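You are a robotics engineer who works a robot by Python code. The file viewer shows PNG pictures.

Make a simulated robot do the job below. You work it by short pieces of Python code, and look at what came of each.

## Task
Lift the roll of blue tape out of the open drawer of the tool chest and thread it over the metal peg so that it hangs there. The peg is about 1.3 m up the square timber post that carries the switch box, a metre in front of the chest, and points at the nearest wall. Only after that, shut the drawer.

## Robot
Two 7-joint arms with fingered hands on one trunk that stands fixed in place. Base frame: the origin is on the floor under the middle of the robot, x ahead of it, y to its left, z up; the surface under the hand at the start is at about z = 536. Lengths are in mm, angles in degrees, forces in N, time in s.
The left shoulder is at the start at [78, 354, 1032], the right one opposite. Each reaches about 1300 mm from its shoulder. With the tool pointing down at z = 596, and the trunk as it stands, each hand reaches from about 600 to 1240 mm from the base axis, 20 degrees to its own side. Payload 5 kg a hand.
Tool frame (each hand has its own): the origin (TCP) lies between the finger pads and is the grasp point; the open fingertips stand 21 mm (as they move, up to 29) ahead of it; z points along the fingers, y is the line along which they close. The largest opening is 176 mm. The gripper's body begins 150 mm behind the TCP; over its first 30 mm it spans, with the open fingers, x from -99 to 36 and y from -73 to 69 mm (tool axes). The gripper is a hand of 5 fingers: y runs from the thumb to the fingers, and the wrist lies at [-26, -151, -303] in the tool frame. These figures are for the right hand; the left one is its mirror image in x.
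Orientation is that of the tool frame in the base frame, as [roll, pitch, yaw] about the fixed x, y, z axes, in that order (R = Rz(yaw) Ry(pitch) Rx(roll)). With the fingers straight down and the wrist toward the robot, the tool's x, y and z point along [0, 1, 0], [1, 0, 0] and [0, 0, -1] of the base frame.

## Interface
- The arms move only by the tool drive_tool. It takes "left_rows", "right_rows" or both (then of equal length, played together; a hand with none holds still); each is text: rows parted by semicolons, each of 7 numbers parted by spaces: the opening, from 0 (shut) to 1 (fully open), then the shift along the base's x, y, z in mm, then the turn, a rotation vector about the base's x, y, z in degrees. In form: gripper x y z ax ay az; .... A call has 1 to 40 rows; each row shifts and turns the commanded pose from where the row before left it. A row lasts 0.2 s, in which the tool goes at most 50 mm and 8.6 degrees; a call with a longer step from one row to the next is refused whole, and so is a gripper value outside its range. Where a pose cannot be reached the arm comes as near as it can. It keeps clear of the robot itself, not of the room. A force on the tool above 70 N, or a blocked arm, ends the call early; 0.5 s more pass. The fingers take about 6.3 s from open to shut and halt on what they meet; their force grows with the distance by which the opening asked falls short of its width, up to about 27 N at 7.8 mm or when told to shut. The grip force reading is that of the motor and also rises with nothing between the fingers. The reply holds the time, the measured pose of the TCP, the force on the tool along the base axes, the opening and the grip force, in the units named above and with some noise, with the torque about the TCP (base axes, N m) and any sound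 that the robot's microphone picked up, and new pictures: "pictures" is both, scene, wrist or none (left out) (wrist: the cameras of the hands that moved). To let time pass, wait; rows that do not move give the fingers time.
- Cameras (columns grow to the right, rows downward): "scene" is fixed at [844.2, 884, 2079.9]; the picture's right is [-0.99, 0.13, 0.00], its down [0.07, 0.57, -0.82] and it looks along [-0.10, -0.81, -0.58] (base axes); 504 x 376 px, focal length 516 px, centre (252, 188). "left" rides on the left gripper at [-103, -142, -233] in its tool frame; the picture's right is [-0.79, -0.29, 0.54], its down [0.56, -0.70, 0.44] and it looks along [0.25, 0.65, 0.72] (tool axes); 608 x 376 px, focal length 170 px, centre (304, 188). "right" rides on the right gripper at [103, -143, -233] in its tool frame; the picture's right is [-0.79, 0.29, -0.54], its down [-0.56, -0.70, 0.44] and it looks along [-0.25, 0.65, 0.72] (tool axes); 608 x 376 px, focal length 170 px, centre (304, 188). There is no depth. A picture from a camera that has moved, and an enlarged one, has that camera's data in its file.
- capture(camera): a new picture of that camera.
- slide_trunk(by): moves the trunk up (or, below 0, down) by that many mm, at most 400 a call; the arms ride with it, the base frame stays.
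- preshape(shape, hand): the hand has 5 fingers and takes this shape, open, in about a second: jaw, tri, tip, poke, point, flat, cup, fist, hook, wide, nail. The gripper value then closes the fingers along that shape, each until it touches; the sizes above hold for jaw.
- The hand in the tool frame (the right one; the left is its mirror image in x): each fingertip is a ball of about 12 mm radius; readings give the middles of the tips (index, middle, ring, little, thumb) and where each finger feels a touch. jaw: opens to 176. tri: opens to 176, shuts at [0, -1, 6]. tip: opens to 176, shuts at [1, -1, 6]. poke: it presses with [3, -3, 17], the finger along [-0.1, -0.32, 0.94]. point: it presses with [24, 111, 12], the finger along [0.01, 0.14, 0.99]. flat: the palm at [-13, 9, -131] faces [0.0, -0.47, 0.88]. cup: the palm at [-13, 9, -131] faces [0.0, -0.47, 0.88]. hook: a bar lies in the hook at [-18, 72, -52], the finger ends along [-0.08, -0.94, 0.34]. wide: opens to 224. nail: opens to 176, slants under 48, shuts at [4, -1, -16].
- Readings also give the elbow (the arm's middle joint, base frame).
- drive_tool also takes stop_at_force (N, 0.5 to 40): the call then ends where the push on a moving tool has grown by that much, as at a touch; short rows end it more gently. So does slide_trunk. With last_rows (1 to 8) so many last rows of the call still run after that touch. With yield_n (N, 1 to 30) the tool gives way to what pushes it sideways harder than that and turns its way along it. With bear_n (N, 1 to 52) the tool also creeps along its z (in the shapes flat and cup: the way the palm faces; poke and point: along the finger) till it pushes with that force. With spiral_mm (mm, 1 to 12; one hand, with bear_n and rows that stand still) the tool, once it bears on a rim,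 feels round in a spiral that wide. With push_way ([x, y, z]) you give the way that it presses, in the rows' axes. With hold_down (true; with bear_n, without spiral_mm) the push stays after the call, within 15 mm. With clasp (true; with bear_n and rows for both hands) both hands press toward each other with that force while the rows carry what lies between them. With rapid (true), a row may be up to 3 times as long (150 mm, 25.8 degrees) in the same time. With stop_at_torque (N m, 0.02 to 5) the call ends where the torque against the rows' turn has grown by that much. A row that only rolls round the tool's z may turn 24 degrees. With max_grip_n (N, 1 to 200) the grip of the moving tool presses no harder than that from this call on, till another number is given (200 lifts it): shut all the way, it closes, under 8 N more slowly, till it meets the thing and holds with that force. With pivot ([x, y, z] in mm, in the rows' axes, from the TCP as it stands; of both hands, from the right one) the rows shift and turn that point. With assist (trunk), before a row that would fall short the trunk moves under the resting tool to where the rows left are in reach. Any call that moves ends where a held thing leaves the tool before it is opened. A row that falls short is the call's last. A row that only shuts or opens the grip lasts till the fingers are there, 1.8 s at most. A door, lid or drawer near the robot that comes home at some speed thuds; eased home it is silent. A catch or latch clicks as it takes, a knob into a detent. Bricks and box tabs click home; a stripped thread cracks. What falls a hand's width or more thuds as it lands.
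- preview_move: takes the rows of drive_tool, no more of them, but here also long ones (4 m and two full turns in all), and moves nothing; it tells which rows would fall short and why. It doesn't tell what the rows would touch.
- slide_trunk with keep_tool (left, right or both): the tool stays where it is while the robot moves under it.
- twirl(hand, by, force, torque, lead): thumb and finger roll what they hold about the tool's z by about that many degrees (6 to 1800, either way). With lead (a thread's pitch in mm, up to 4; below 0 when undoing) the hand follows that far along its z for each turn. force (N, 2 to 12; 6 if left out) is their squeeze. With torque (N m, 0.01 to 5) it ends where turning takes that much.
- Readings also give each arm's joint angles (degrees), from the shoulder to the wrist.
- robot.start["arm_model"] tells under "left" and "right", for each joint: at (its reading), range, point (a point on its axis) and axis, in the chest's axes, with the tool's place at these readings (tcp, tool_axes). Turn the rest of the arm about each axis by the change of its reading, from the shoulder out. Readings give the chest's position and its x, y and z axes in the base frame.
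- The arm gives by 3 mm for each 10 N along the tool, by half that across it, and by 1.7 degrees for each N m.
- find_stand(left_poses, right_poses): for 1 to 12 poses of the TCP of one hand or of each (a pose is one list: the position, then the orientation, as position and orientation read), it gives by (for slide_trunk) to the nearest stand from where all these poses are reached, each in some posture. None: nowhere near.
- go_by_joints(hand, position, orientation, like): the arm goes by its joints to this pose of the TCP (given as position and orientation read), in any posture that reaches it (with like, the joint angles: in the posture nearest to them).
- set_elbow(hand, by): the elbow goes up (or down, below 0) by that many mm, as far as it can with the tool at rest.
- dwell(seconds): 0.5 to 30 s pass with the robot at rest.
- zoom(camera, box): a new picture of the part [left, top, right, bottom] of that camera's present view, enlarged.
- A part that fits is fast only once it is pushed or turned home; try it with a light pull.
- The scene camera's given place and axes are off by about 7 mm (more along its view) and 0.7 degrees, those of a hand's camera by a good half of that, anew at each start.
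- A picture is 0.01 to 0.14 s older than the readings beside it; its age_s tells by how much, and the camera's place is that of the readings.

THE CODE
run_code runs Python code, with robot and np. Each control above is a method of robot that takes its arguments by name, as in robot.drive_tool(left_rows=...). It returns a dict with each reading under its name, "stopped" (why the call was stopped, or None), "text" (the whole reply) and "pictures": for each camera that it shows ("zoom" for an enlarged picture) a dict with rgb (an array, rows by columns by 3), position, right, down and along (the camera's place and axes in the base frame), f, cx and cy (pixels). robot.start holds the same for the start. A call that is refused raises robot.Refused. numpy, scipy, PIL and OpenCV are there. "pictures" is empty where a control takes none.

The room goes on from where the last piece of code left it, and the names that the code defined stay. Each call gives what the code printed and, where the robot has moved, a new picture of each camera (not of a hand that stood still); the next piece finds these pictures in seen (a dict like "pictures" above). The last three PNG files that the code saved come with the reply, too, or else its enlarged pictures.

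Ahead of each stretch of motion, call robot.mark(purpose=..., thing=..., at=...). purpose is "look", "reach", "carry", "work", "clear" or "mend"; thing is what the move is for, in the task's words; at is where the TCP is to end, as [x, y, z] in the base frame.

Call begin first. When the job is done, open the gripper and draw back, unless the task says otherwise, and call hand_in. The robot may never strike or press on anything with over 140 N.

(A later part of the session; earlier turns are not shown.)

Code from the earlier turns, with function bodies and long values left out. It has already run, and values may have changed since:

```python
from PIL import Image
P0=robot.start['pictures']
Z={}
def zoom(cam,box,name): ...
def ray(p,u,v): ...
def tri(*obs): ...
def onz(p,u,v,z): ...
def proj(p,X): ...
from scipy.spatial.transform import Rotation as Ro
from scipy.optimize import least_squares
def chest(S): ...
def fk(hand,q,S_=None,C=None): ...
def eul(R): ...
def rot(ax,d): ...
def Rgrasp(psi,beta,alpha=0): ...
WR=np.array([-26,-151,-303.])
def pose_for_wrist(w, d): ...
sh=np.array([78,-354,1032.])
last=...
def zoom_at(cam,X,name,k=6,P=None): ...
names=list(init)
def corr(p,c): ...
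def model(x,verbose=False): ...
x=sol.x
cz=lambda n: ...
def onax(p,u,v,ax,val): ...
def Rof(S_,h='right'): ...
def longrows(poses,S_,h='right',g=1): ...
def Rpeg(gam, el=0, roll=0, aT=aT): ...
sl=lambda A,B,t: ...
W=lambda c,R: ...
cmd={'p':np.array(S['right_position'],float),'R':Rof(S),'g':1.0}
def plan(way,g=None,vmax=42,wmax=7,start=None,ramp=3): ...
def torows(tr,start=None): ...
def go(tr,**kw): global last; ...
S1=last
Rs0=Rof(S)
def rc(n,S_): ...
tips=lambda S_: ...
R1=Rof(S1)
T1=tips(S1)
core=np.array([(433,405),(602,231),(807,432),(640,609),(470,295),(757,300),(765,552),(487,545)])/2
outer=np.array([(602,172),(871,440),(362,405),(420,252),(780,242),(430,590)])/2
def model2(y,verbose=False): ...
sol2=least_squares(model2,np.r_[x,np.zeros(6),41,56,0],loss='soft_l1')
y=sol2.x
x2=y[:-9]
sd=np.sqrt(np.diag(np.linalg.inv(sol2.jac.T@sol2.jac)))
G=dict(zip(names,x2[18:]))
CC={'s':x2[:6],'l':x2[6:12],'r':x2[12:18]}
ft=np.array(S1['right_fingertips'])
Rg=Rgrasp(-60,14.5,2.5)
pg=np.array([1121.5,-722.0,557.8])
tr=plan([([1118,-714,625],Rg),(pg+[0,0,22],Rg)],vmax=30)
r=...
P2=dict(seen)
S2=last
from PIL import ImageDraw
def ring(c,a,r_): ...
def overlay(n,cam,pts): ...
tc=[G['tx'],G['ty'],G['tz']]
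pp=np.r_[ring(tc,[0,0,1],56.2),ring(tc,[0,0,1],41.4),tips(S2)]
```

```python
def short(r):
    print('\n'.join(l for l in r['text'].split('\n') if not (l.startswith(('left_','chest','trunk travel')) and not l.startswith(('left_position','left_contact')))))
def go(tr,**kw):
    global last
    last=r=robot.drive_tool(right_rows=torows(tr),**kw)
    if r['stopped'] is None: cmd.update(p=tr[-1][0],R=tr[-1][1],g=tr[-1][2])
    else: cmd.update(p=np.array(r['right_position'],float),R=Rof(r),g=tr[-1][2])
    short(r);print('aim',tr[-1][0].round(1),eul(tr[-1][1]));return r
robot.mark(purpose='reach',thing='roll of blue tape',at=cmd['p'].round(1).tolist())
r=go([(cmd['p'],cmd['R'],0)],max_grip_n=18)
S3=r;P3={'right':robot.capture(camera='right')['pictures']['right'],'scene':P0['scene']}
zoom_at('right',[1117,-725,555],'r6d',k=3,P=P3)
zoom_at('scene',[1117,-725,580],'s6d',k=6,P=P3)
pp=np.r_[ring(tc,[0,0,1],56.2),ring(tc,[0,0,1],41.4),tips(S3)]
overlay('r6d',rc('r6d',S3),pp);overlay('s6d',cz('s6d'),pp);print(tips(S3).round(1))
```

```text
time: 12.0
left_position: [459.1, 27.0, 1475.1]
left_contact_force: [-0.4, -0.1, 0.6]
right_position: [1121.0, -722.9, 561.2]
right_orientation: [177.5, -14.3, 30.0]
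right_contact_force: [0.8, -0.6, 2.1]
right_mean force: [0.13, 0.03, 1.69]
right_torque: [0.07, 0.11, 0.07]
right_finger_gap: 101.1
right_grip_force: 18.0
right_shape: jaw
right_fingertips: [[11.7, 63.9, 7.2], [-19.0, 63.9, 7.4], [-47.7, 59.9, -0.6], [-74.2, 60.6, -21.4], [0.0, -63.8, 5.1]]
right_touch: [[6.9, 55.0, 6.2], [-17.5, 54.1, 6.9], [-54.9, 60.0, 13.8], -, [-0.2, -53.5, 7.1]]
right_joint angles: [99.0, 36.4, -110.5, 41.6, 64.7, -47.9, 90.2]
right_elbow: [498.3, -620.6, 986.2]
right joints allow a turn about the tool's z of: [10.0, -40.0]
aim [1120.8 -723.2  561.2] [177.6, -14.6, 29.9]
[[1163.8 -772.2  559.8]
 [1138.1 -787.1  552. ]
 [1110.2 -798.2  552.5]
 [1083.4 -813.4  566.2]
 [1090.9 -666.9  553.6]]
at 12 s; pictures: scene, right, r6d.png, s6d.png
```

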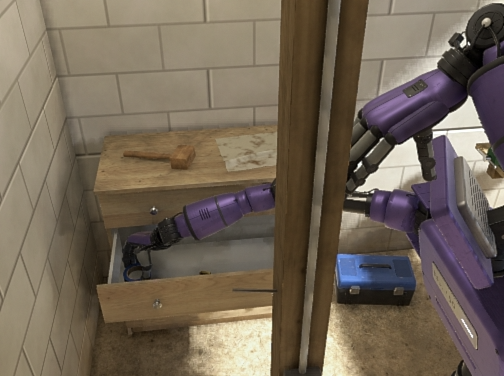

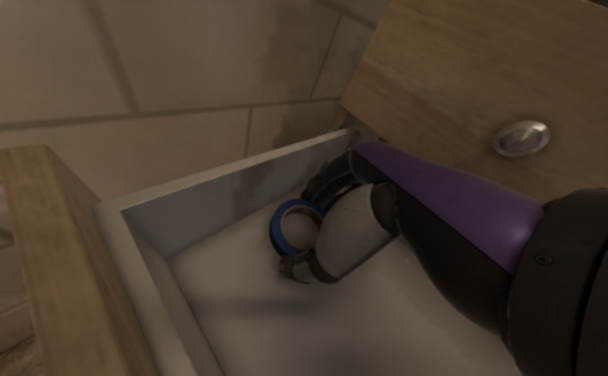

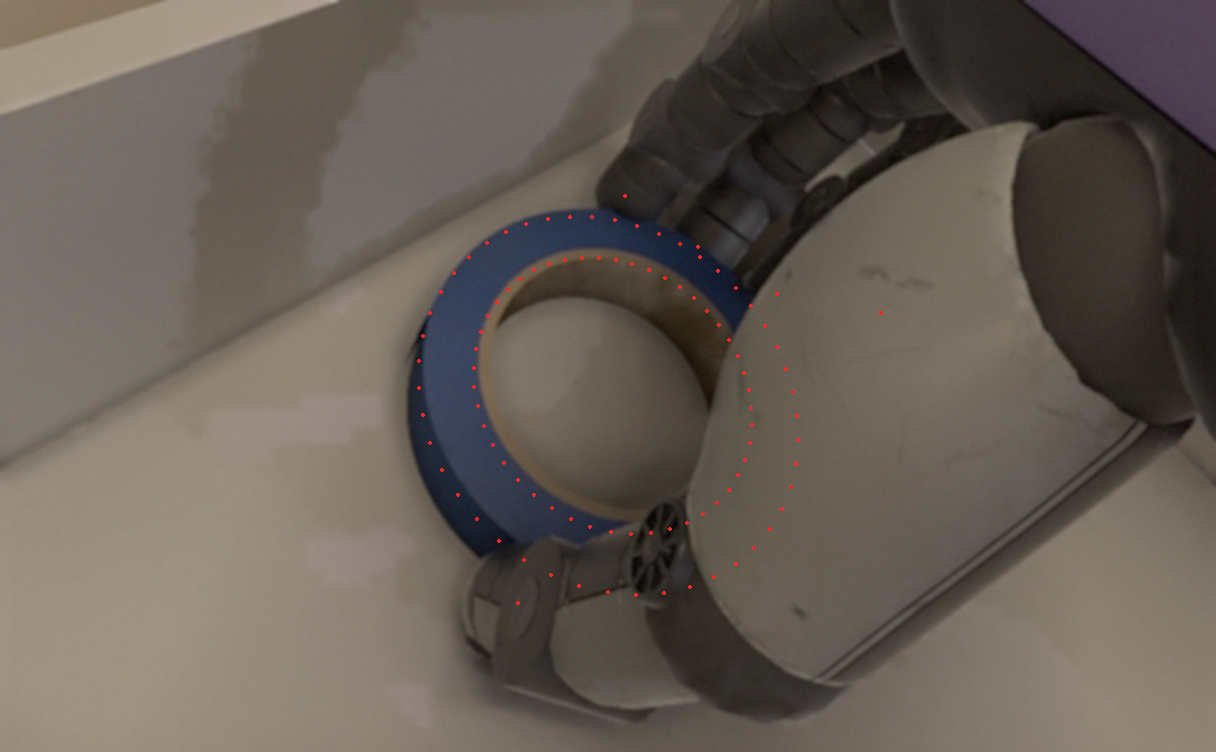

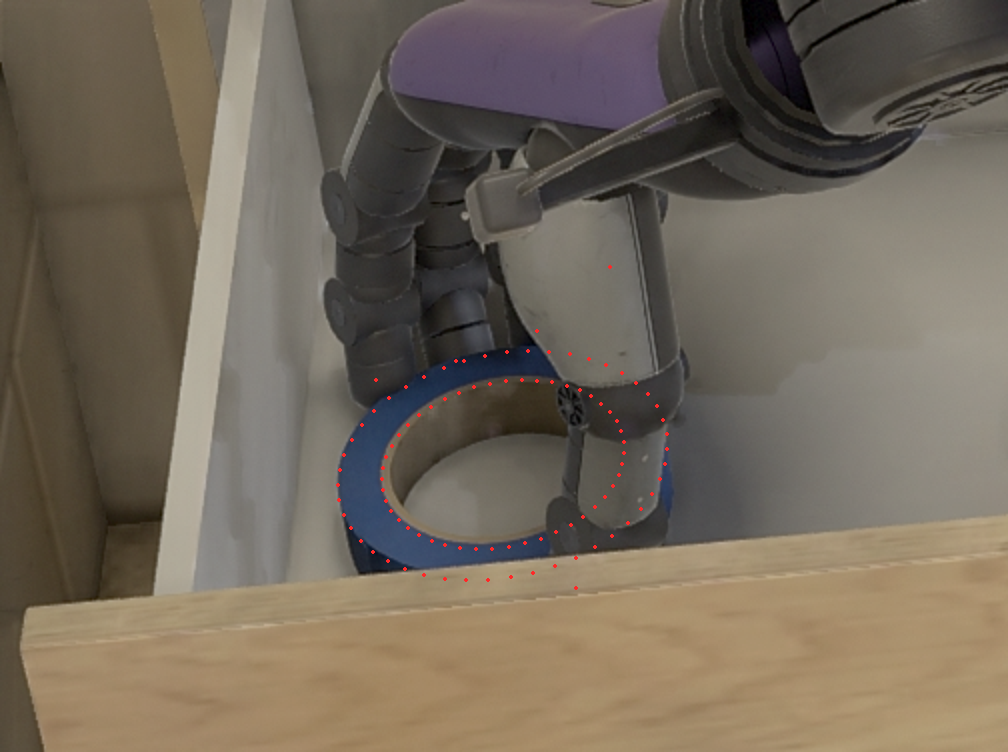

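```python
robot.mark(purpose='carry',thing='roll of blue tape',at=[755,146,1278])
Rc=cmd['R']
tr=plan([([1118,-718,600],Rc),([1098,-668,760],Rc)],vmax=30,ramp=4)
r=go(tr)
S4=r;P4={'right':robot.capture(camera='right')['pictures']['right'],'scene':P0['scene']}
cT=Rof(S3).T@(np.array([G['tx']+1,G['ty']-2,G['tz']-12])-S3['right_position']);aT=Rof(S3).T@[0,0,-1.];print(cT,aT)
def tape_pts(S_):
    R=Rof(S_);c=S_['right_position']+R@cT;a=R@aT
    return np.r_[ring(c-12*a,a,56.2),ring(c-12*a,a,41.4),tips(S_)]
zoom_at('right',S4['right_position'],'r6e',k=3,P=P4)
zoom_at('scene',S4['right_position'],'s6e',k=6,P=P4)
overlay('r6e',rc('r6e',S4),tape_pts(S4));overlay('s6e',cz('s6e'),tape_pts(S4))
```

```text
time: 14.6
left_position: [459.3, 26.8, 1474.9]
left_contact_force: [-0.6, -0.2, 0.0]
right_position: [1097.4, -667.1, 760.6]
right_orientation: [177.3, -14.3, 29.9]
right_contact_force: [0.6, 0.4, -0.8]
right_torque: [0.01, 0.07, -0.03]
right_finger_gap: 100.0
right_grip_force: 18.3
right_shape: jaw
right_fingertips: [[9.4, 63.6, 7.0], [-20.1, 63.0, 7.4], [-47.5, 57.8, -0.3], [-74.2, 60.6, -21.4], [0.0, -63.8, 5.1]]
right_touch: [[6.8, 55.2, 6.6], [-19.4, 52.4, 6.4], -, -, [-1.2, -53.3, 6.0]]
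right_joint angles: [114.5, 42.5, -109.5, 60.5, 63.6, -64.7, 92.6]
right_elbow: [465.2, -663.4, 1094.5]
right joints allow a turn about the tool's z of: [30.0, -90.0]
aim [1098. -668.  760.] [177.6, -14.6, 29.9]
[-7.63164111  1.6463409  12.54894532] [-0.24699901 -0.04226787  0.96809344]
at 15 s; pictures: scene, right, r6e.png, s6e.png
```

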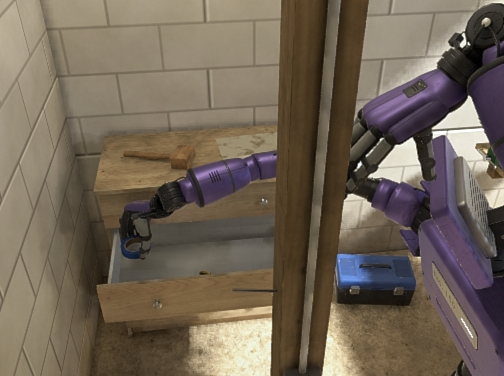

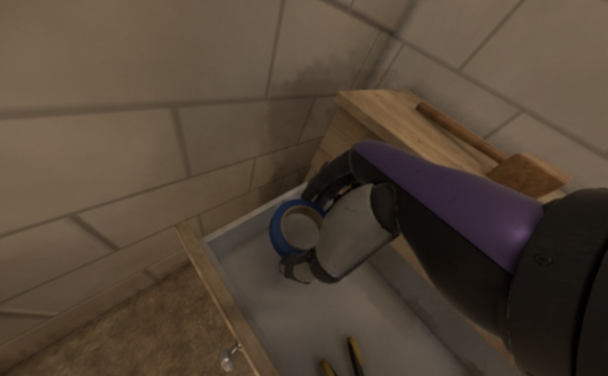

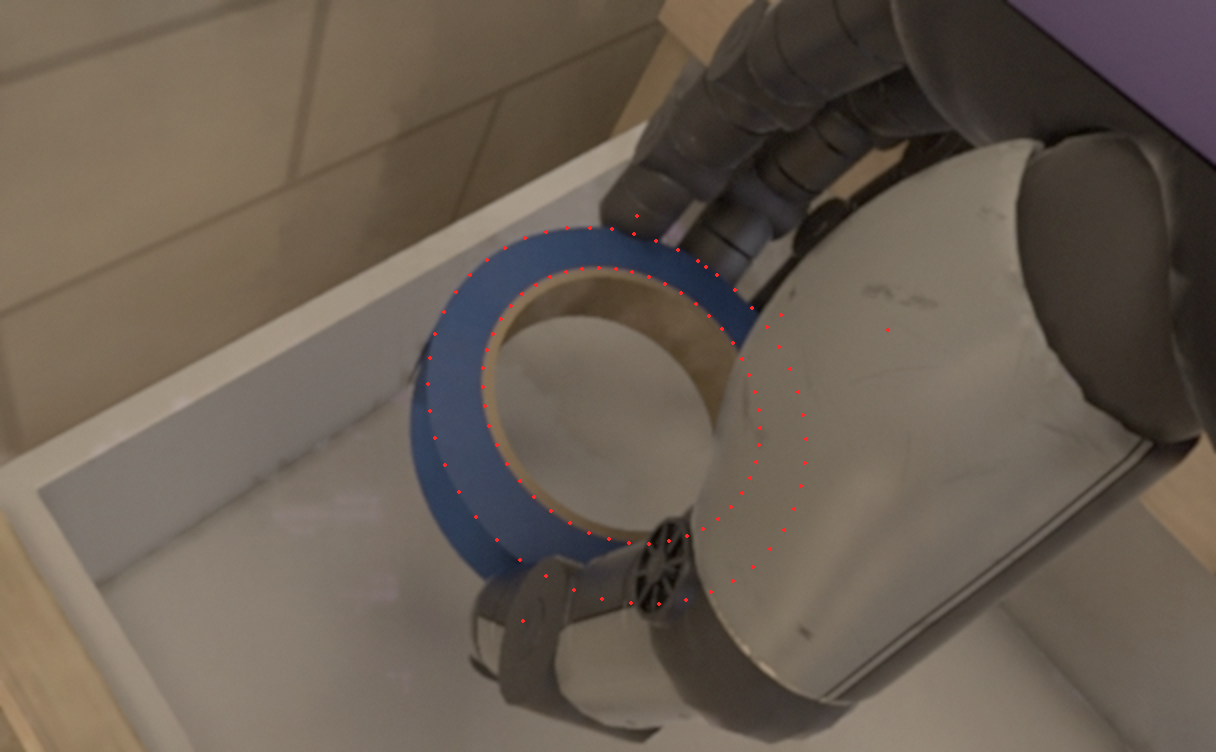

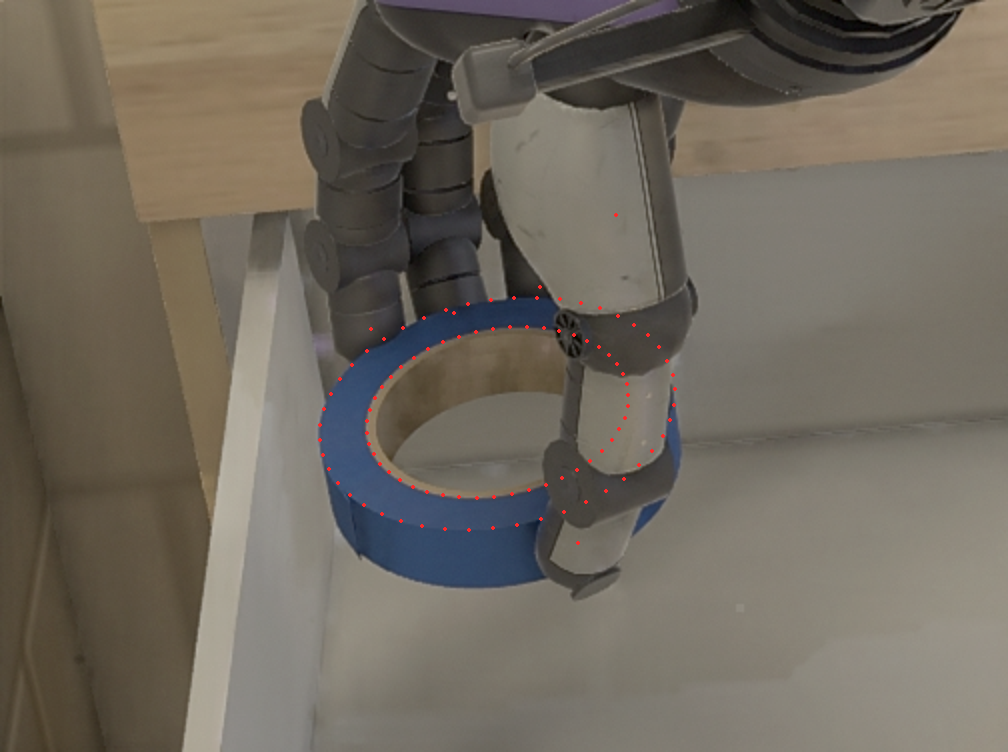

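```python
pegR=np.array([698.6,150,1300.]);pegT=np.array([789,150,1314.7]);pegD=(pegT-pegR)/np.linalg.norm(pegT-pegR)
def Rp(g_,e_=0,ro=0):return Rpeg(g_,e_,ro,aT=aT)
W=lambda c,R:(np.array(c,float)-R@cT,R)
def boxd(P,lo,hi):return np.linalg.norm(np.maximum(np.maximum(lo-P,P-hi),0),axis=-1)
plo,phi=np.array([599,100,0.]),np.array([699,200,3000.])
def clear(p,R,ft=np.array(S4['right_fingertips'])):
    c=p+R@cT;a=R@aT;Q=pegR+np.outer(np.linspace(0,1,60),pegT-pegR)-c
    h=Q@a;rho=np.linalg.norm(Q-np.outer(h,a),axis=1)
    dp=boxd(np.c_[rho,h],np.array([38,-12.]),np.array([56.2,12.])).min()-4
    return dict(peg=round(dp,1),tape_post=round(boxd(ring(c+12*a,a,56.2),plo,phi).min(),1),tips_post=round(boxd(p+ft@R.T,plo,phi).min()-18,1),reach=int(np.linalg.norm(p+R@WR-sh)))
Re=Rp(32,4);ce=pegT-Re@aT*38
thread=[W(ce,Re),W(pegT+[0,0,-2],Rp(27,4)),W([762,150,1301],Rp(22,3)),W([742,150,1285],Rp(18,2)),W([740,150,1273],Rp(17,2))]
for p,R in thread:print(p.round(),clear(p,R))
Rc=cmd['R']
way=[([1075,-480,1000],sl(Rc,Re,.3)),([985,-150,1225],sl(Rc,Re,.68)),([880,45,1305],sl(Rc,Re,.93)),thread[0]]
tr=plan(way,vmax=40,wmax=6,ramp=4);print(len(tr))
for p,R,g in tr[::2]+tr[-1:]:print(p.round(),clear(p,R))
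print(robot.preview_move(right_rows=torows(tr+[(p,R,0) for p,R in thread[1:]]))['text'])
```

```text
[ 832.  121. 1315.] {'peg': np.float64(42.0), 'tape_post': np.float64(82.8), 'tips_post': np.float64(79.6), 'reach': 933}
[ 801.  142. 1316.] {'peg': np.float64(23.7), 'tape_post': np.float64(53.6), 'tips_post': np.float64(49.2), 'reach': 934}
[ 774.  143. 1305.] {'peg': np.float64(19.1), 'tape_post': np.float64(30.7), 'tips_post': np.float64(28.5), 'reach': 935}
[ 755.  144. 1289.] {'peg': np.float64(8.5), 'tape_post': np.float64(14.1), 'tips_post': np.float64(14.4), 'reach': 937}
[ 753.  144. 1277.] {'peg': np.float64(-2.6), 'tape_post': np.float64(13.0), 'tips_post': np.float64(13.7), 'reach': 938}
30
[1098. -663.  768.] {'peg': np.float64(979.7), 'tape_post': np.float64(807.2), 'tips_post': np.float64(779.7), 'reach': 879}
[1097. -640.  805.] {'peg': np.float64(938.6), 'tape_post': np.float64(784.3), 'tips_post': np.float64(758.2), 'reach': 878}
[1092. -597.  866.] {'peg': np.float64(868.9), 'tape_post': np.float64(743.1), 'tips_post': np.float64(719.7), 'reach': 882}
[1086. -548.  928.] {'peg': np.float64(795.5), 'tape_post': np.float64(696.2), 'tips_post': np.float64(676.3), 'reach': 893}
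[1077. -495.  986.] {'peg': np.float64(721.1), 'tape_post': np.float64(646.0), 'tips_post': np.float64(630.1), 'reach': 907}
[1067. -436. 1039.] {'peg': np.float64(644.5), 'tape_post': np.float64(592.8), 'tips_post': np.float64(580.5), 'reach': 920}
[1054. -375. 1087.] {'peg': np.float64(568.5), 'tape_post': np.float64(536.6), 'tips_post': np.float64(527.5), 'reach': 929}
[1037. -311. 1132.] {'peg': np.float64(493.5), 'tape_post': np.float64(478.6), 'tips_post': np.float64(472.4), 'reach': 934}
[1018. -246. 1172.] {'peg': np.float64(419.6), 'tape_post': np.float64(419.7), 'tips_post': np.float64(415.9), 'reach': 937}
[ 996. -180. 1210.] {'peg': np.float64(347.5), 'tape_post': np.float64(360.6), 'tips_post': np.float64(358.8), 'reach': 940}
[ 970. -115. 1243.] {'peg': np.float64(279.2), 'tape_post': np.float64(303.2), 'tips_post': np.float64(302.8), 'reach': 944}
[ 937.  -52. 1273.] {'peg': np.float64(212.1), 'tape_post': np.float64(244.2), 'tips_post': np.float64(244.4), 'reach': 944}
[ 899.   13. 1297.] {'peg': np.float64(141.8), 'tape_post': np.float64(181.5), 'tips_post': np.float64(181.3), 'reach': 941}
[ 861.   76. 1310.] {'peg': np.float64(74.2), 'tape_post': np.float64(120.8), 'tips_post': np.float64(120.3), 'reach': 936}
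[ 837.  113. 1315.] {'peg': np.float64(44.8), 'tape_post': np.float64(88.4), 'tips_post': np.float64(85.9), 'reach': 933}
[ 832.  121. 1315.] {'peg': np.float64(42.0), 'tape_post': np.float64(82.8), 'tips_post': np.float64(79.6), 'reach': 933}
every row is in reach
right fingertips at the last pose, as now bent (base frame): [[770.0, 205.0, 1287.0], [762.0, 207.0, 1259.0], [759.0, 202.0, 1230.0], [772.0, 200.0, 1199.0], [726.0, 85.0, 1279.0]]
at 15 s; pictures: scene
```

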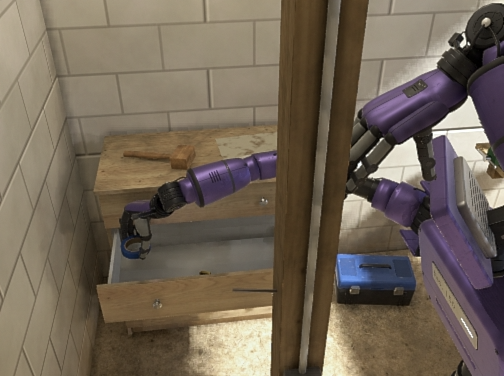

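```python
way=[([1068,-480,1000],sl(Rc,Re,.3)),([970,-150,1222],sl(Rc,Re,.68)),([873,45,1305],sl(Rc,Re,.93)),thread[0]]
tr=plan(way,vmax=40,wmax=6,ramp=4)
robot.mark(purpose='carry',thing='roll of blue tape',at=[754,144,1279])
r=go(tr)
S5=r;P5={'right':robot.capture(camera='right')['pictures']['right'],'scene':P0['scene']}
zoom_at('right',[770,145,1312],'r6f',k=3,P=P5)
zoom_at('scene',[790,140,1312],'s6f',k=3,P=P5)
pp=np.r_[tape_pts(S5),pegR+np.outer(np.linspace(0,1,5),pegT-pegR)]
overlay('r6f',rc('r6f',S5),pp);overlay('s6f',cz('s6f'),pp)
```

```text
time: 21.1
left_position: [459.1, 27.0, 1475.1]
left_contact_force: [-0.7, 0.5, 0.0]
right_position: [831.9, 118.8, 1318.1]
right_orientation: [-2.2, -71.8, -32.4]
right_contact_force: [-0.7, 0.1, -1.4]
right_torque: [0.05, 0.09, -0.06]
right_finger_gap: 99.8
right_grip_force: 18.0
right_shape: jaw
right_fingertips: [[9.4, 63.6, 7.0], [-18.6, 63.0, 8.1], [-48.0, 57.5, 0.7], [-74.2, 60.6, -21.4], [0.0, -63.8, 5.1]]
right_touch: [[7.1, 55.2, 5.9], [-17.6, 52.6, 7.2], -, -, [-1.0, -54.1, 5.2]]
right_joint angles: [99.4, 1.9, -41.8, 43.4, 145.7, -73.2, 35.8]
right_elbow: [578.8, -346.6, 1023.2]
right joints allow a turn about the tool's z of: [20.0, -50.0]
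aim [ 832.1  120.5 1315.4] [-2.5, -71.7, -32.0]
at 21 s; pictures: scene, right, r6f.png, s6f.png
```

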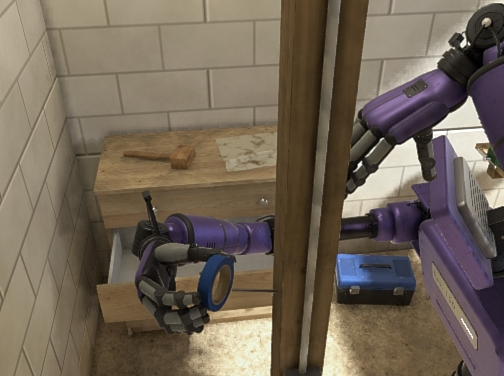

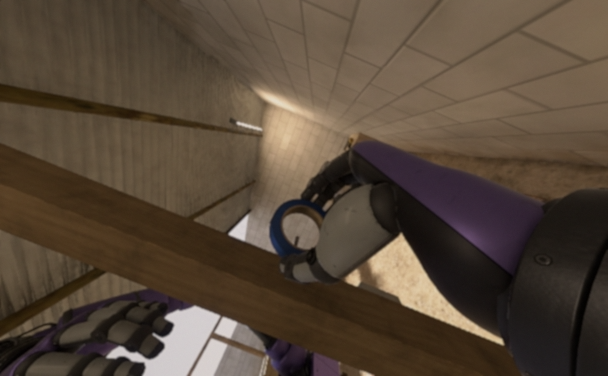

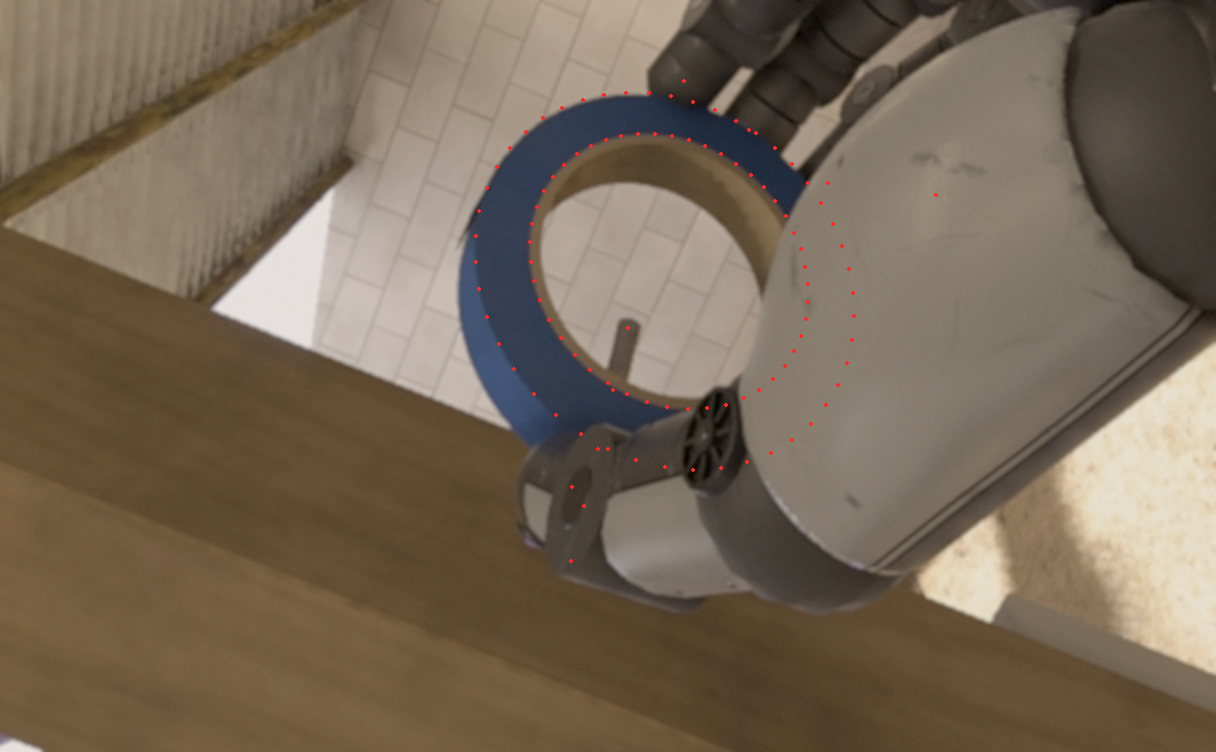

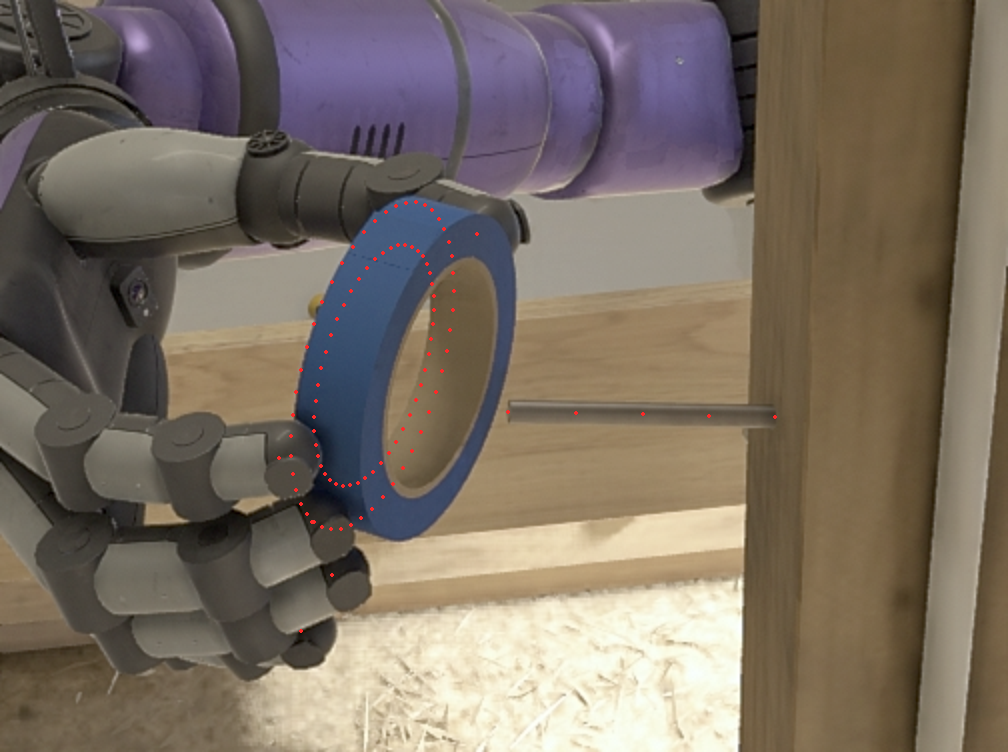

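```python
robot.mark(purpose='carry',thing='roll of blue tape',at=[753,144,1279])
way=thread[1:3]+[W([741,150,1286],Rp(17.5,2))]
tr=plan(way,vmax=12,wmax=2.5,ramp=2)
print([ (clear(p,R)['peg'],clear(p,R)['reach']) for p,R,g in tr])
r=go(tr,stop_at_force=6)
if r['stopped'] is None:
    r=go(plan([W([740,150,1273],Rp(17.5,2))],vmax=2.2,ramp=1),stop_at_force=2.5)
S6=r;P6={'right':robot.capture(camera='right')['pictures']['right'],'scene':P0['scene']}
print(clear(np.array(S6['right_position']),Rof(S6)))
zoom_at('right',[750,145,1290],'r6g',k=3,P=P6)
zoom_at('scene',[760,140,1290],'s6g',k=3,P=P6)
pp=np.r_[tape_pts(S6),pegR+np.outer(np.linspace(0,1,5),pegT-pegR)]
overlay('r6g',rc('r6g',S6),pp);overlay('s6g',cz('s6g'),pp)
```

```text
[(np.float64(39.1), 933), (np.float64(33.5), 934), (np.float64(27.4), 934), (np.float64(23.9), 934), (np.float64(24.3), 934), (np.float64(22.4), 934), (np.float64(18.9), 935), (np.float64(15.5), 937), (np.float64(11.8), 938), (np.float64(9.7), 939)]
time: 25.3
left_position: [459.2, 26.9, 1475.0]
left_contact_force: [-0.1, -0.6, -0.1]
right_position: [753.7, 144.6, 1289.1]
right_orientation: [-2.4, -73.9, -17.7]
right_contact_force: [0.4, 0.3, -0.4]
right_torque: [-0.01, 0.02, 0.02]
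right_finger_gap: 99.8
right_grip_force: 18.1
right_shape: jaw
right_fingertips: [[9.4, 63.6, 7.0], [-18.6, 63.0, 8.1], [-48.0, 57.5, 0.7], [-74.2, 60.6, -21.4], [0.0, -63.8, 5.1]]
right_touch: [[6.5, 54.9, 6.1], [-18.5, 52.9, 7.2], -, -, [-0.1, -54.0, 5.3]]
right_joint angles: [102.0, -0.5, -53.5, 41.0, 160.0, -82.7, 30.5]
right_elbow: [577.0, -319.6, 1040.7]
right joints allow a turn about the tool's z of: [20.0, -60.0]
aim [ 753.8  143.7 1289.8] [-2.5, -73.7, -17.5]
time: 27.4
left_position: [459.3, 27.1, 1475.0]
left_contact_force: [0.6, 0.5, 0.7]
right_position: [752.1, 142.9, 1279.0]
right_orientation: [-2.4, -74.0, -17.7]
right_contact_force: [0.6, -0.4, 0.9]
right_torque: [0.0, -0.07, 0.02]
right_finger_gap: 99.7
right_grip_force: 17.7
right_shape: jaw
right_fingertips: [[11.1, 63.9, 6.2], [-18.6, 63.0, 8.1], [-48.0, 57.5, 0.7], [-74.2, 60.6, -21.4], [1.0, -64.3, 5.0]]
right_touch: [[7.9, 54.8, 6.4], [-18.4, 53.2, 7.3], -, -, [0.0, -54.2, 5.2]]
right_joint angles: [101.5, 0.3, -55.3, 42.2, 161.4, -82.1, 29.5]
right_elbow: [578.0, -330.8, 1035.8]
right joints allow a turn about the tool's z of: [20.0, -60.0]
stopped in row 7 (right hand): the force on the tool changed by as much as was asked; the commanded pose now lies on the row's line, as far along as the tool got
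aim [ 752.8  143.7 1276.8] [-2.5, -73.7, -17.5]
{'peg': np.float64(-0.6), 'tape_post': np.float64(11.8), 'tips_post': np.float64(12.8), 'reach': 935}
at 27 s; pictures: scene, right, r6g.png, s6g.png
```

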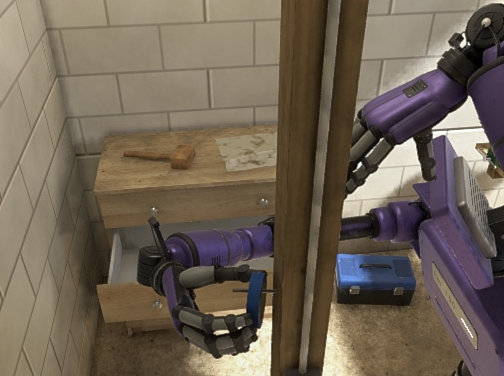

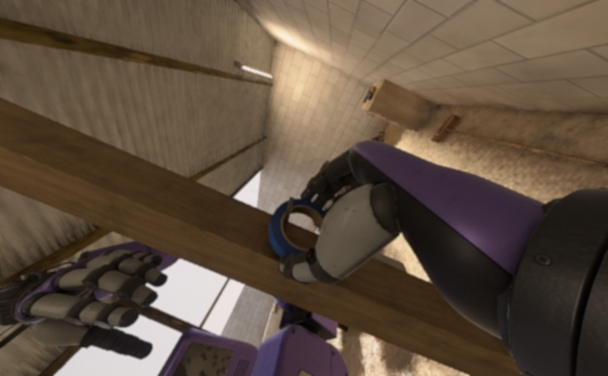

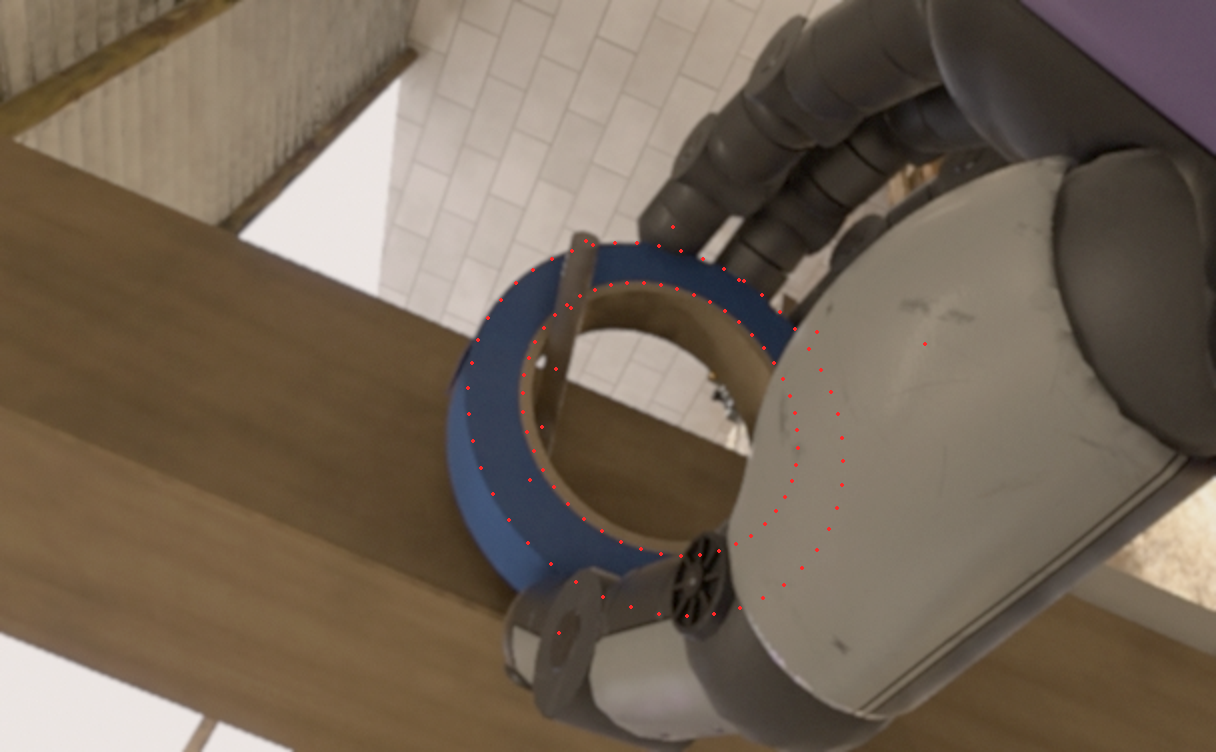

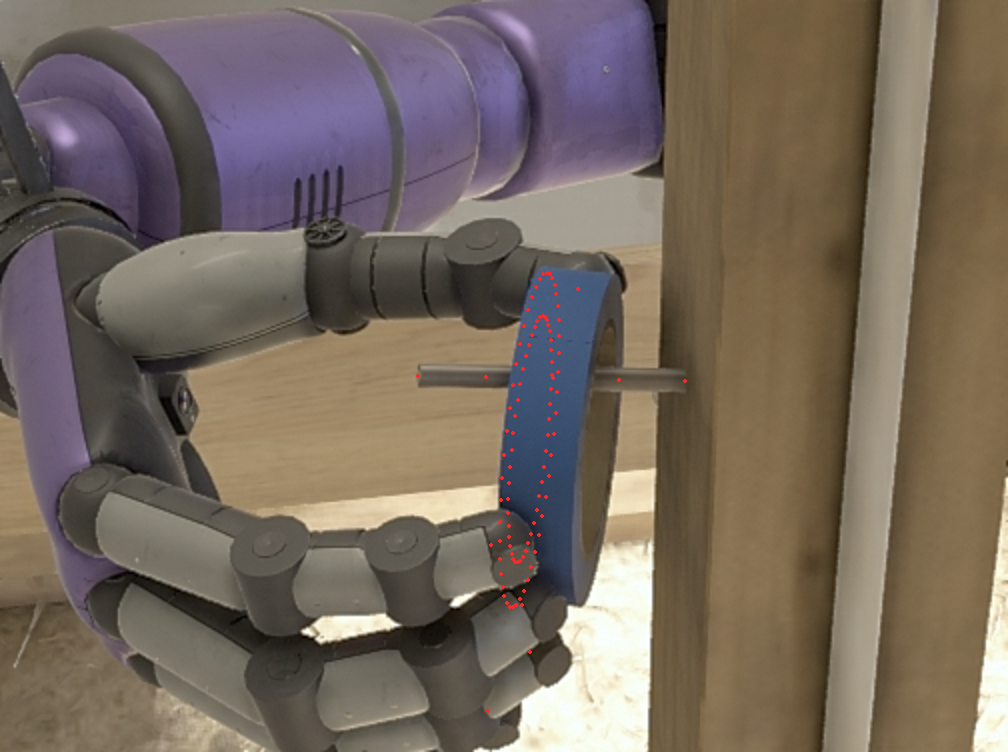

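```python
robot.mark(purpose='clear',thing='roll of blue tape',at=[772,138,1165])
r=go([(cmd['p'],cmd['R'],0.83)])
S7=r;P7={'right':robot.capture(camera='right')['pictures']['right'],'scene':P0['scene']}
zoom_at('right',[750,145,1290],'r6h',k=3,P=P7)
zoom_at('scene',[760,140,1290],'s6h',k=3,P=P7)
print(tips(S7).round())
print('switch box top',onax(cz('s7'),430/2,730/2,1,200),onax(cz('s7'),555/2,722/2,1,200))
```

```text
time: 28.8
left_position: [459.3, 26.9, 1475.0]
left_contact_force: [0.0, 1.2, 0.2]
right_position: [752.4, 142.8, 1278.9]
right_orientation: [-2.4, -74.0, -17.7]
right_contact_force: [-0.5, 0.6, 0.6]
right_mean force: [-0.03, 0.4, 0.2]
right_torque: [-0.01, 0.0, -0.03]
right_finger_gap: 148.0
right_grip_force: 0.1
right_shape: jaw
right_fingertips: [[11.3, 85.8, 6.6], [-18.4, 86.0, 7.1], [-48.1, 86.8, 0.0], [-74.2, 82.6, -25.3], [0.9, -86.7, 4.3]]
right_joint angles: [101.5, 0.3, -55.3, 42.2, 161.4, -82.1, 29.5]
right_elbow: [578.0, -330.8, 1035.8]
right joints allow a turn about the tool's z of: [20.0, -60.0]
aim [ 752.1  142.9 1279. ] [-2.4, -74.0, -17.7]
[[ 779.  225. 1291.]
 [ 771.  228. 1262.]
 [ 769.  228. 1232.]
 [ 784.  218. 1200.]
 [ 719.   63. 1282.]]
switch box top [ 686.6  200.  1109.8] [ 604.7  200.  1103.1]
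at 30 s; pictures: scene, right, r6h.png, s6h.png
```

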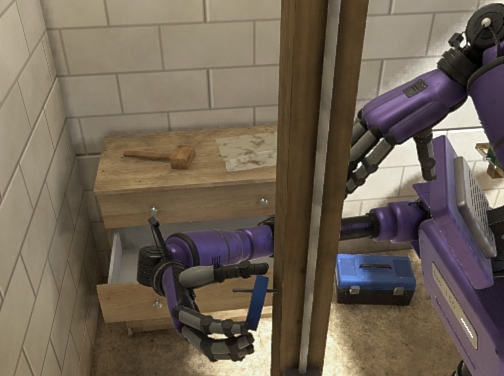

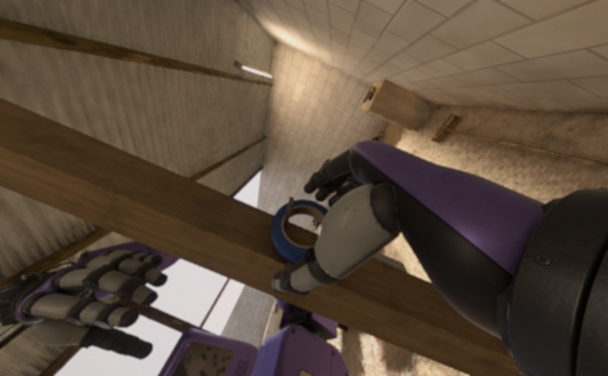

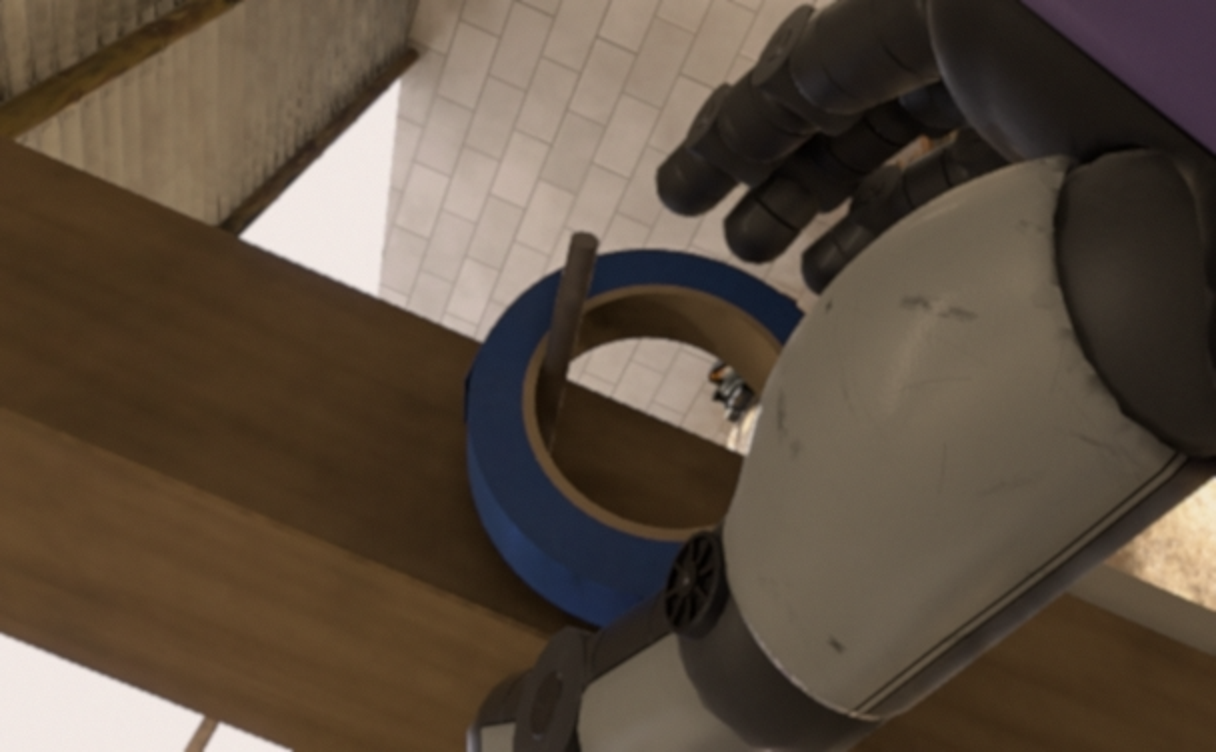

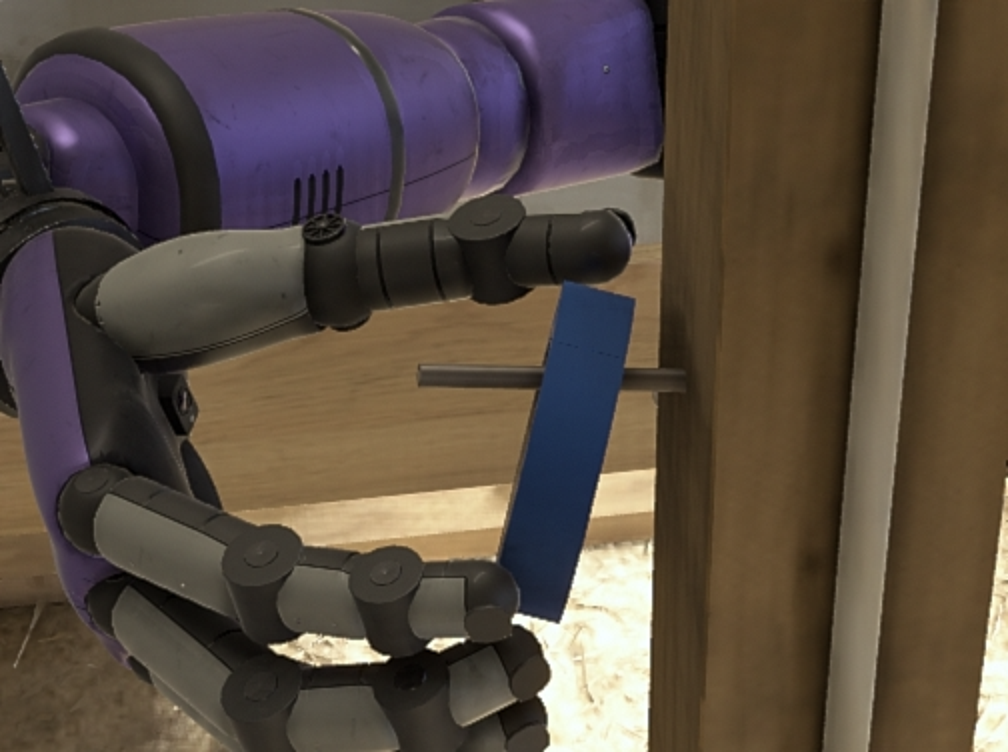

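```python
ft7=np.array(S7['right_fingertips'])
def hand_pts(ft):
    pts=[]
    mcp=np.array([[8,50,-110],[-19,50,-112],[-46,48,-115],[-75,40,-120],[0,-65,-150.]])
    for i in range(5):
        for t in np.linspace(0,1,7):
            q=ft[i]*(1-t)+mcp[i]*t
            if i<4:q=q+[0,22*np.sin(np.pi*t),0]
            pts.append(q)
    return np.array(pts+[[-13,9,-131],[103,-143,-233],[-26,-100,-240],WR.tolist()])
HP=hand_pts(ft7)
def clear2(p,R):
    P=p+HP@R.T;Q=P-[735,150,1272]
    dt=boxd(np.c_[np.hypot(Q[:,1],Q[:,2]),Q[:,0]],np.array([0,-16.]),np.array([57,16.])).min()
    return [int(v) for v in (dt-14,boxd(P,plo,phi).min()-14,boxd(P,np.array([365,-900,500.]),np.array([1236,-521,695.])).min()-14,np.linalg.norm(P-[1026,-495,600],axis=1).min()-30,np.linalg.norm(p+R@WR-sh))]
def Rpush(phi_,xc,rho):
    d=np.array([xc,np.sin(np.radians(phi_)),np.cos(np.radians(phi_))]);d/=np.linalg.norm(d)
    ut=np.array([1.,0,0])-d*d[0];ut/=np.linalg.norm(ut)
    a=np.array([0,-1.,0]);u=rot([0,1,0],rho)@[1,0,0]
    return np.c_[u,np.cross(a,u),a]@np.c_[ut,np.cross(d,ut),d].T
def route(Rq,cx=800,cz_=625):
    lead=ft7[1]
    pre=np.array([cx,-521.5+17+25,cz_])-Rq@lead;end=np.array([cx,-861.5+10,cz_])-Rq@lead
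    R7=cmd['R'];p1=np.array([772,141,1185.]);w1=p1+R7@WR;w2=pre+Rq@WR
    way=[(p1,R7)]
    for t in (.2,.4,.6,.8):
        R=sl(R7,Rq,t);way.append((w1*(1-t)+w2*t-R@WR,R))
    return way+[(pre,Rq)],end
for ph,xc,rho in [(45,-.2,0),(45,-.2,-25),(50,-.25,-40),(35,-.2,0)]:
    Rq=Rpush(ph,xc,rho);way,end=route(Rq)
    print(ph,xc,rho,np.degrees(Ro.from_matrix(Rq@cmd['R'].T).as_rotvec()).round(),(Rq@[0,.6,.8]).round(2),(way[-1][0]+Rq@WR).round())
    for p,R in way:print('  ',p.round(),(R@[0,.6,.8]).round(2),clear2(p,R))
    print(robot.preview_move(right_rows=torows([(p,R,.83) for p,R in way+[(end,Rq)]]))['text'])
```

```text
45 -0.2 0 [125.  29. 102.] [ 0.19 -0.97 -0.14] [ 717. -102.  677.]
   [ 772.  141. 1185.] [-0.52  0.83  0.21] [51, 41, 555, 592, 945]
   [ 675.  -16. 1202.] [-0.71  0.43  0.56] [17, -14, 504, 538, 892]
   [ 647. -202. 1144.] [-0.7  -0.11  0.71] [200, 152, 444, 497, 847]
   [ 679. -359. 1002.] [-0.5  -0.62  0.61] [381, 222, 252, 390, 812]
   [ 745. -437.  798.] [-0.16 -0.94  0.29] [502, 199, 95, 274, 787]
   [ 805. -411.  569.] [ 0.19 -0.97 -0.14] [575, 188, 26, 169, 773]
right hand would fall short: row 3, 4, 5, 6, 7 (row 3: the arm would meet the robot's body; short by 6.0 mm and 1.0 degrees; another posture of the arm reaches the last pose; with assist the robot looks for a place from which the rows are in reach)
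right fingertips at the last pose, as now bent (base frame): [[829.0, -845.0, 624.0], [799.0, -851.0, 624.0], [770.0, -852.0, 629.0], [742.0, -837.0, 645.0], [794.0, -726.0, 503.0]]
45 -0.2 -25 [ 98.  23. 124.] [ 0.24 -0.97 -0.05] [ 703. -102.  637.]
   [ 772.  141. 1185.] [-0.52  0.83  0.21] [51, 41, 555, 592, 945]
   [ 656.  -19. 1173.] [-0.77  0.42  0.49] [44, -7, 500, 533, 890]
   [ 620. -204. 1103.] [-0.79 -0.12  0.6 ] [227, 158, 423, 489, 844]
   [ 658. -359.  968.] [-0.58 -0.62  0.53] [407, 218, 231, 414, 810]
   [ 742. -435.  783.] [-0.2  -0.94  0.29] [531, 196, 92, 248, 789]
   [ 828. -411.  577.] [ 0.24 -0.97 -0.05] [612, 187, 26, 174, 781]
right hand would fall short: row 3, 4, 5, 6, 7 (row 3: joint 5, 6 at its end (1 is at the shoulder); short by 60.0 mm and 9.0 degrees; another posture of the arm reaches the last pose; with assist the robot looks for a place from which the rows are in reach)
right fingertips at the last pose, as now bent (base frame): [[826.0, -845.0, 636.0], [800.0, -851.0, 624.0], [771.0, -852.0, 616.0], [739.0, -837.0, 618.0], [846.0, -726.0, 512.0]]
50 -0.25 -40 [ 83.  21. 139.] [ 0.33 -0.94 -0.02] [ 669. -112.  626.]
   [ 772.  141. 1185.] [-0.52  0.83  0.21] [51, 41, 555, 592, 945]
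   [ 641.  -27. 1160.] [-0.8   0.4   0.45] [66, 2, 497, 531, 883]
   [ 601. -219. 1085.] [-0.82 -0.15  0.55] [255, 176, 406, 488, 831]
   [ 645. -373.  953.] [-0.58 -0.65  0.48] [433, 214, 219, 416, 792]
   [ 739. -443.  778.] [-0.16 -0.95  0.27] [517, 197, 89, 241, 766]
   [ 833. -407.  587.] [ 0.33 -0.94 -0.02] [588, 197, 24, 180, 756]
right hand would fall short: row 3, 4, 5, 6, 7 (row 3: joint 5, 6 at its end (1 is at the shoulder); short by 106.0 mm and 16.0 degrees; another posture of the arm reaches the last pose; with assist the robot looks for a place from which the rows are in reach)
right fingertips at the last pose, as now bent (base frame): [[822.0, -843.0, 643.0], [800.0, -851.0, 624.0], [774.0, -853.0, 609.0], [741.0, -842.0, 604.0], [860.0, -716.0, 531.0]]
35 -0.2 0 [116.  36.  97.] [ 0.2  -0.98  0.03] [716. -99. 609.]
   [ 772.  141. 1185.] [-0.52  0.83  0.21] [51, 41, 555, 592, 945]
   [ 680.   -6. 1191.] [-0.69  0.46  0.56] [15, -14, 497, 529, 893]
   [ 653. -182. 1130.] [-0.68 -0.05  0.73] [191, 133, 436, 482, 852]
   [ 683. -337.  993.] [-0.48 -0.55  0.68] [375, 221, 254, 376, 823]
   [ 745. -425.  792.] [-0.16 -0.89  0.42] [549, 197, 94, 270, 807]
   [ 807. -422.  559.] [ 0.2  -0.98  0.03] [637, 185, 26, 169, 807]
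right hand would fall short: row 4, 5, 6, 7 (row 4: the arm would meet the robot's body; short by 196.0 mm and 29.0 degrees; another posture of the arm reaches the last pose; with assist the robot looks for a place from which the rows are in reach)
right fingertips at the last pose, as now bent (base frame): [[829.0, -845.0, 624.0], [799.0, -851.0, 624.0], [770.0, -851.0, 628.0], [741.0, -834.0, 640.0], [799.0, -748.0, 484.0]]
at 30 s; pictures: scene
```

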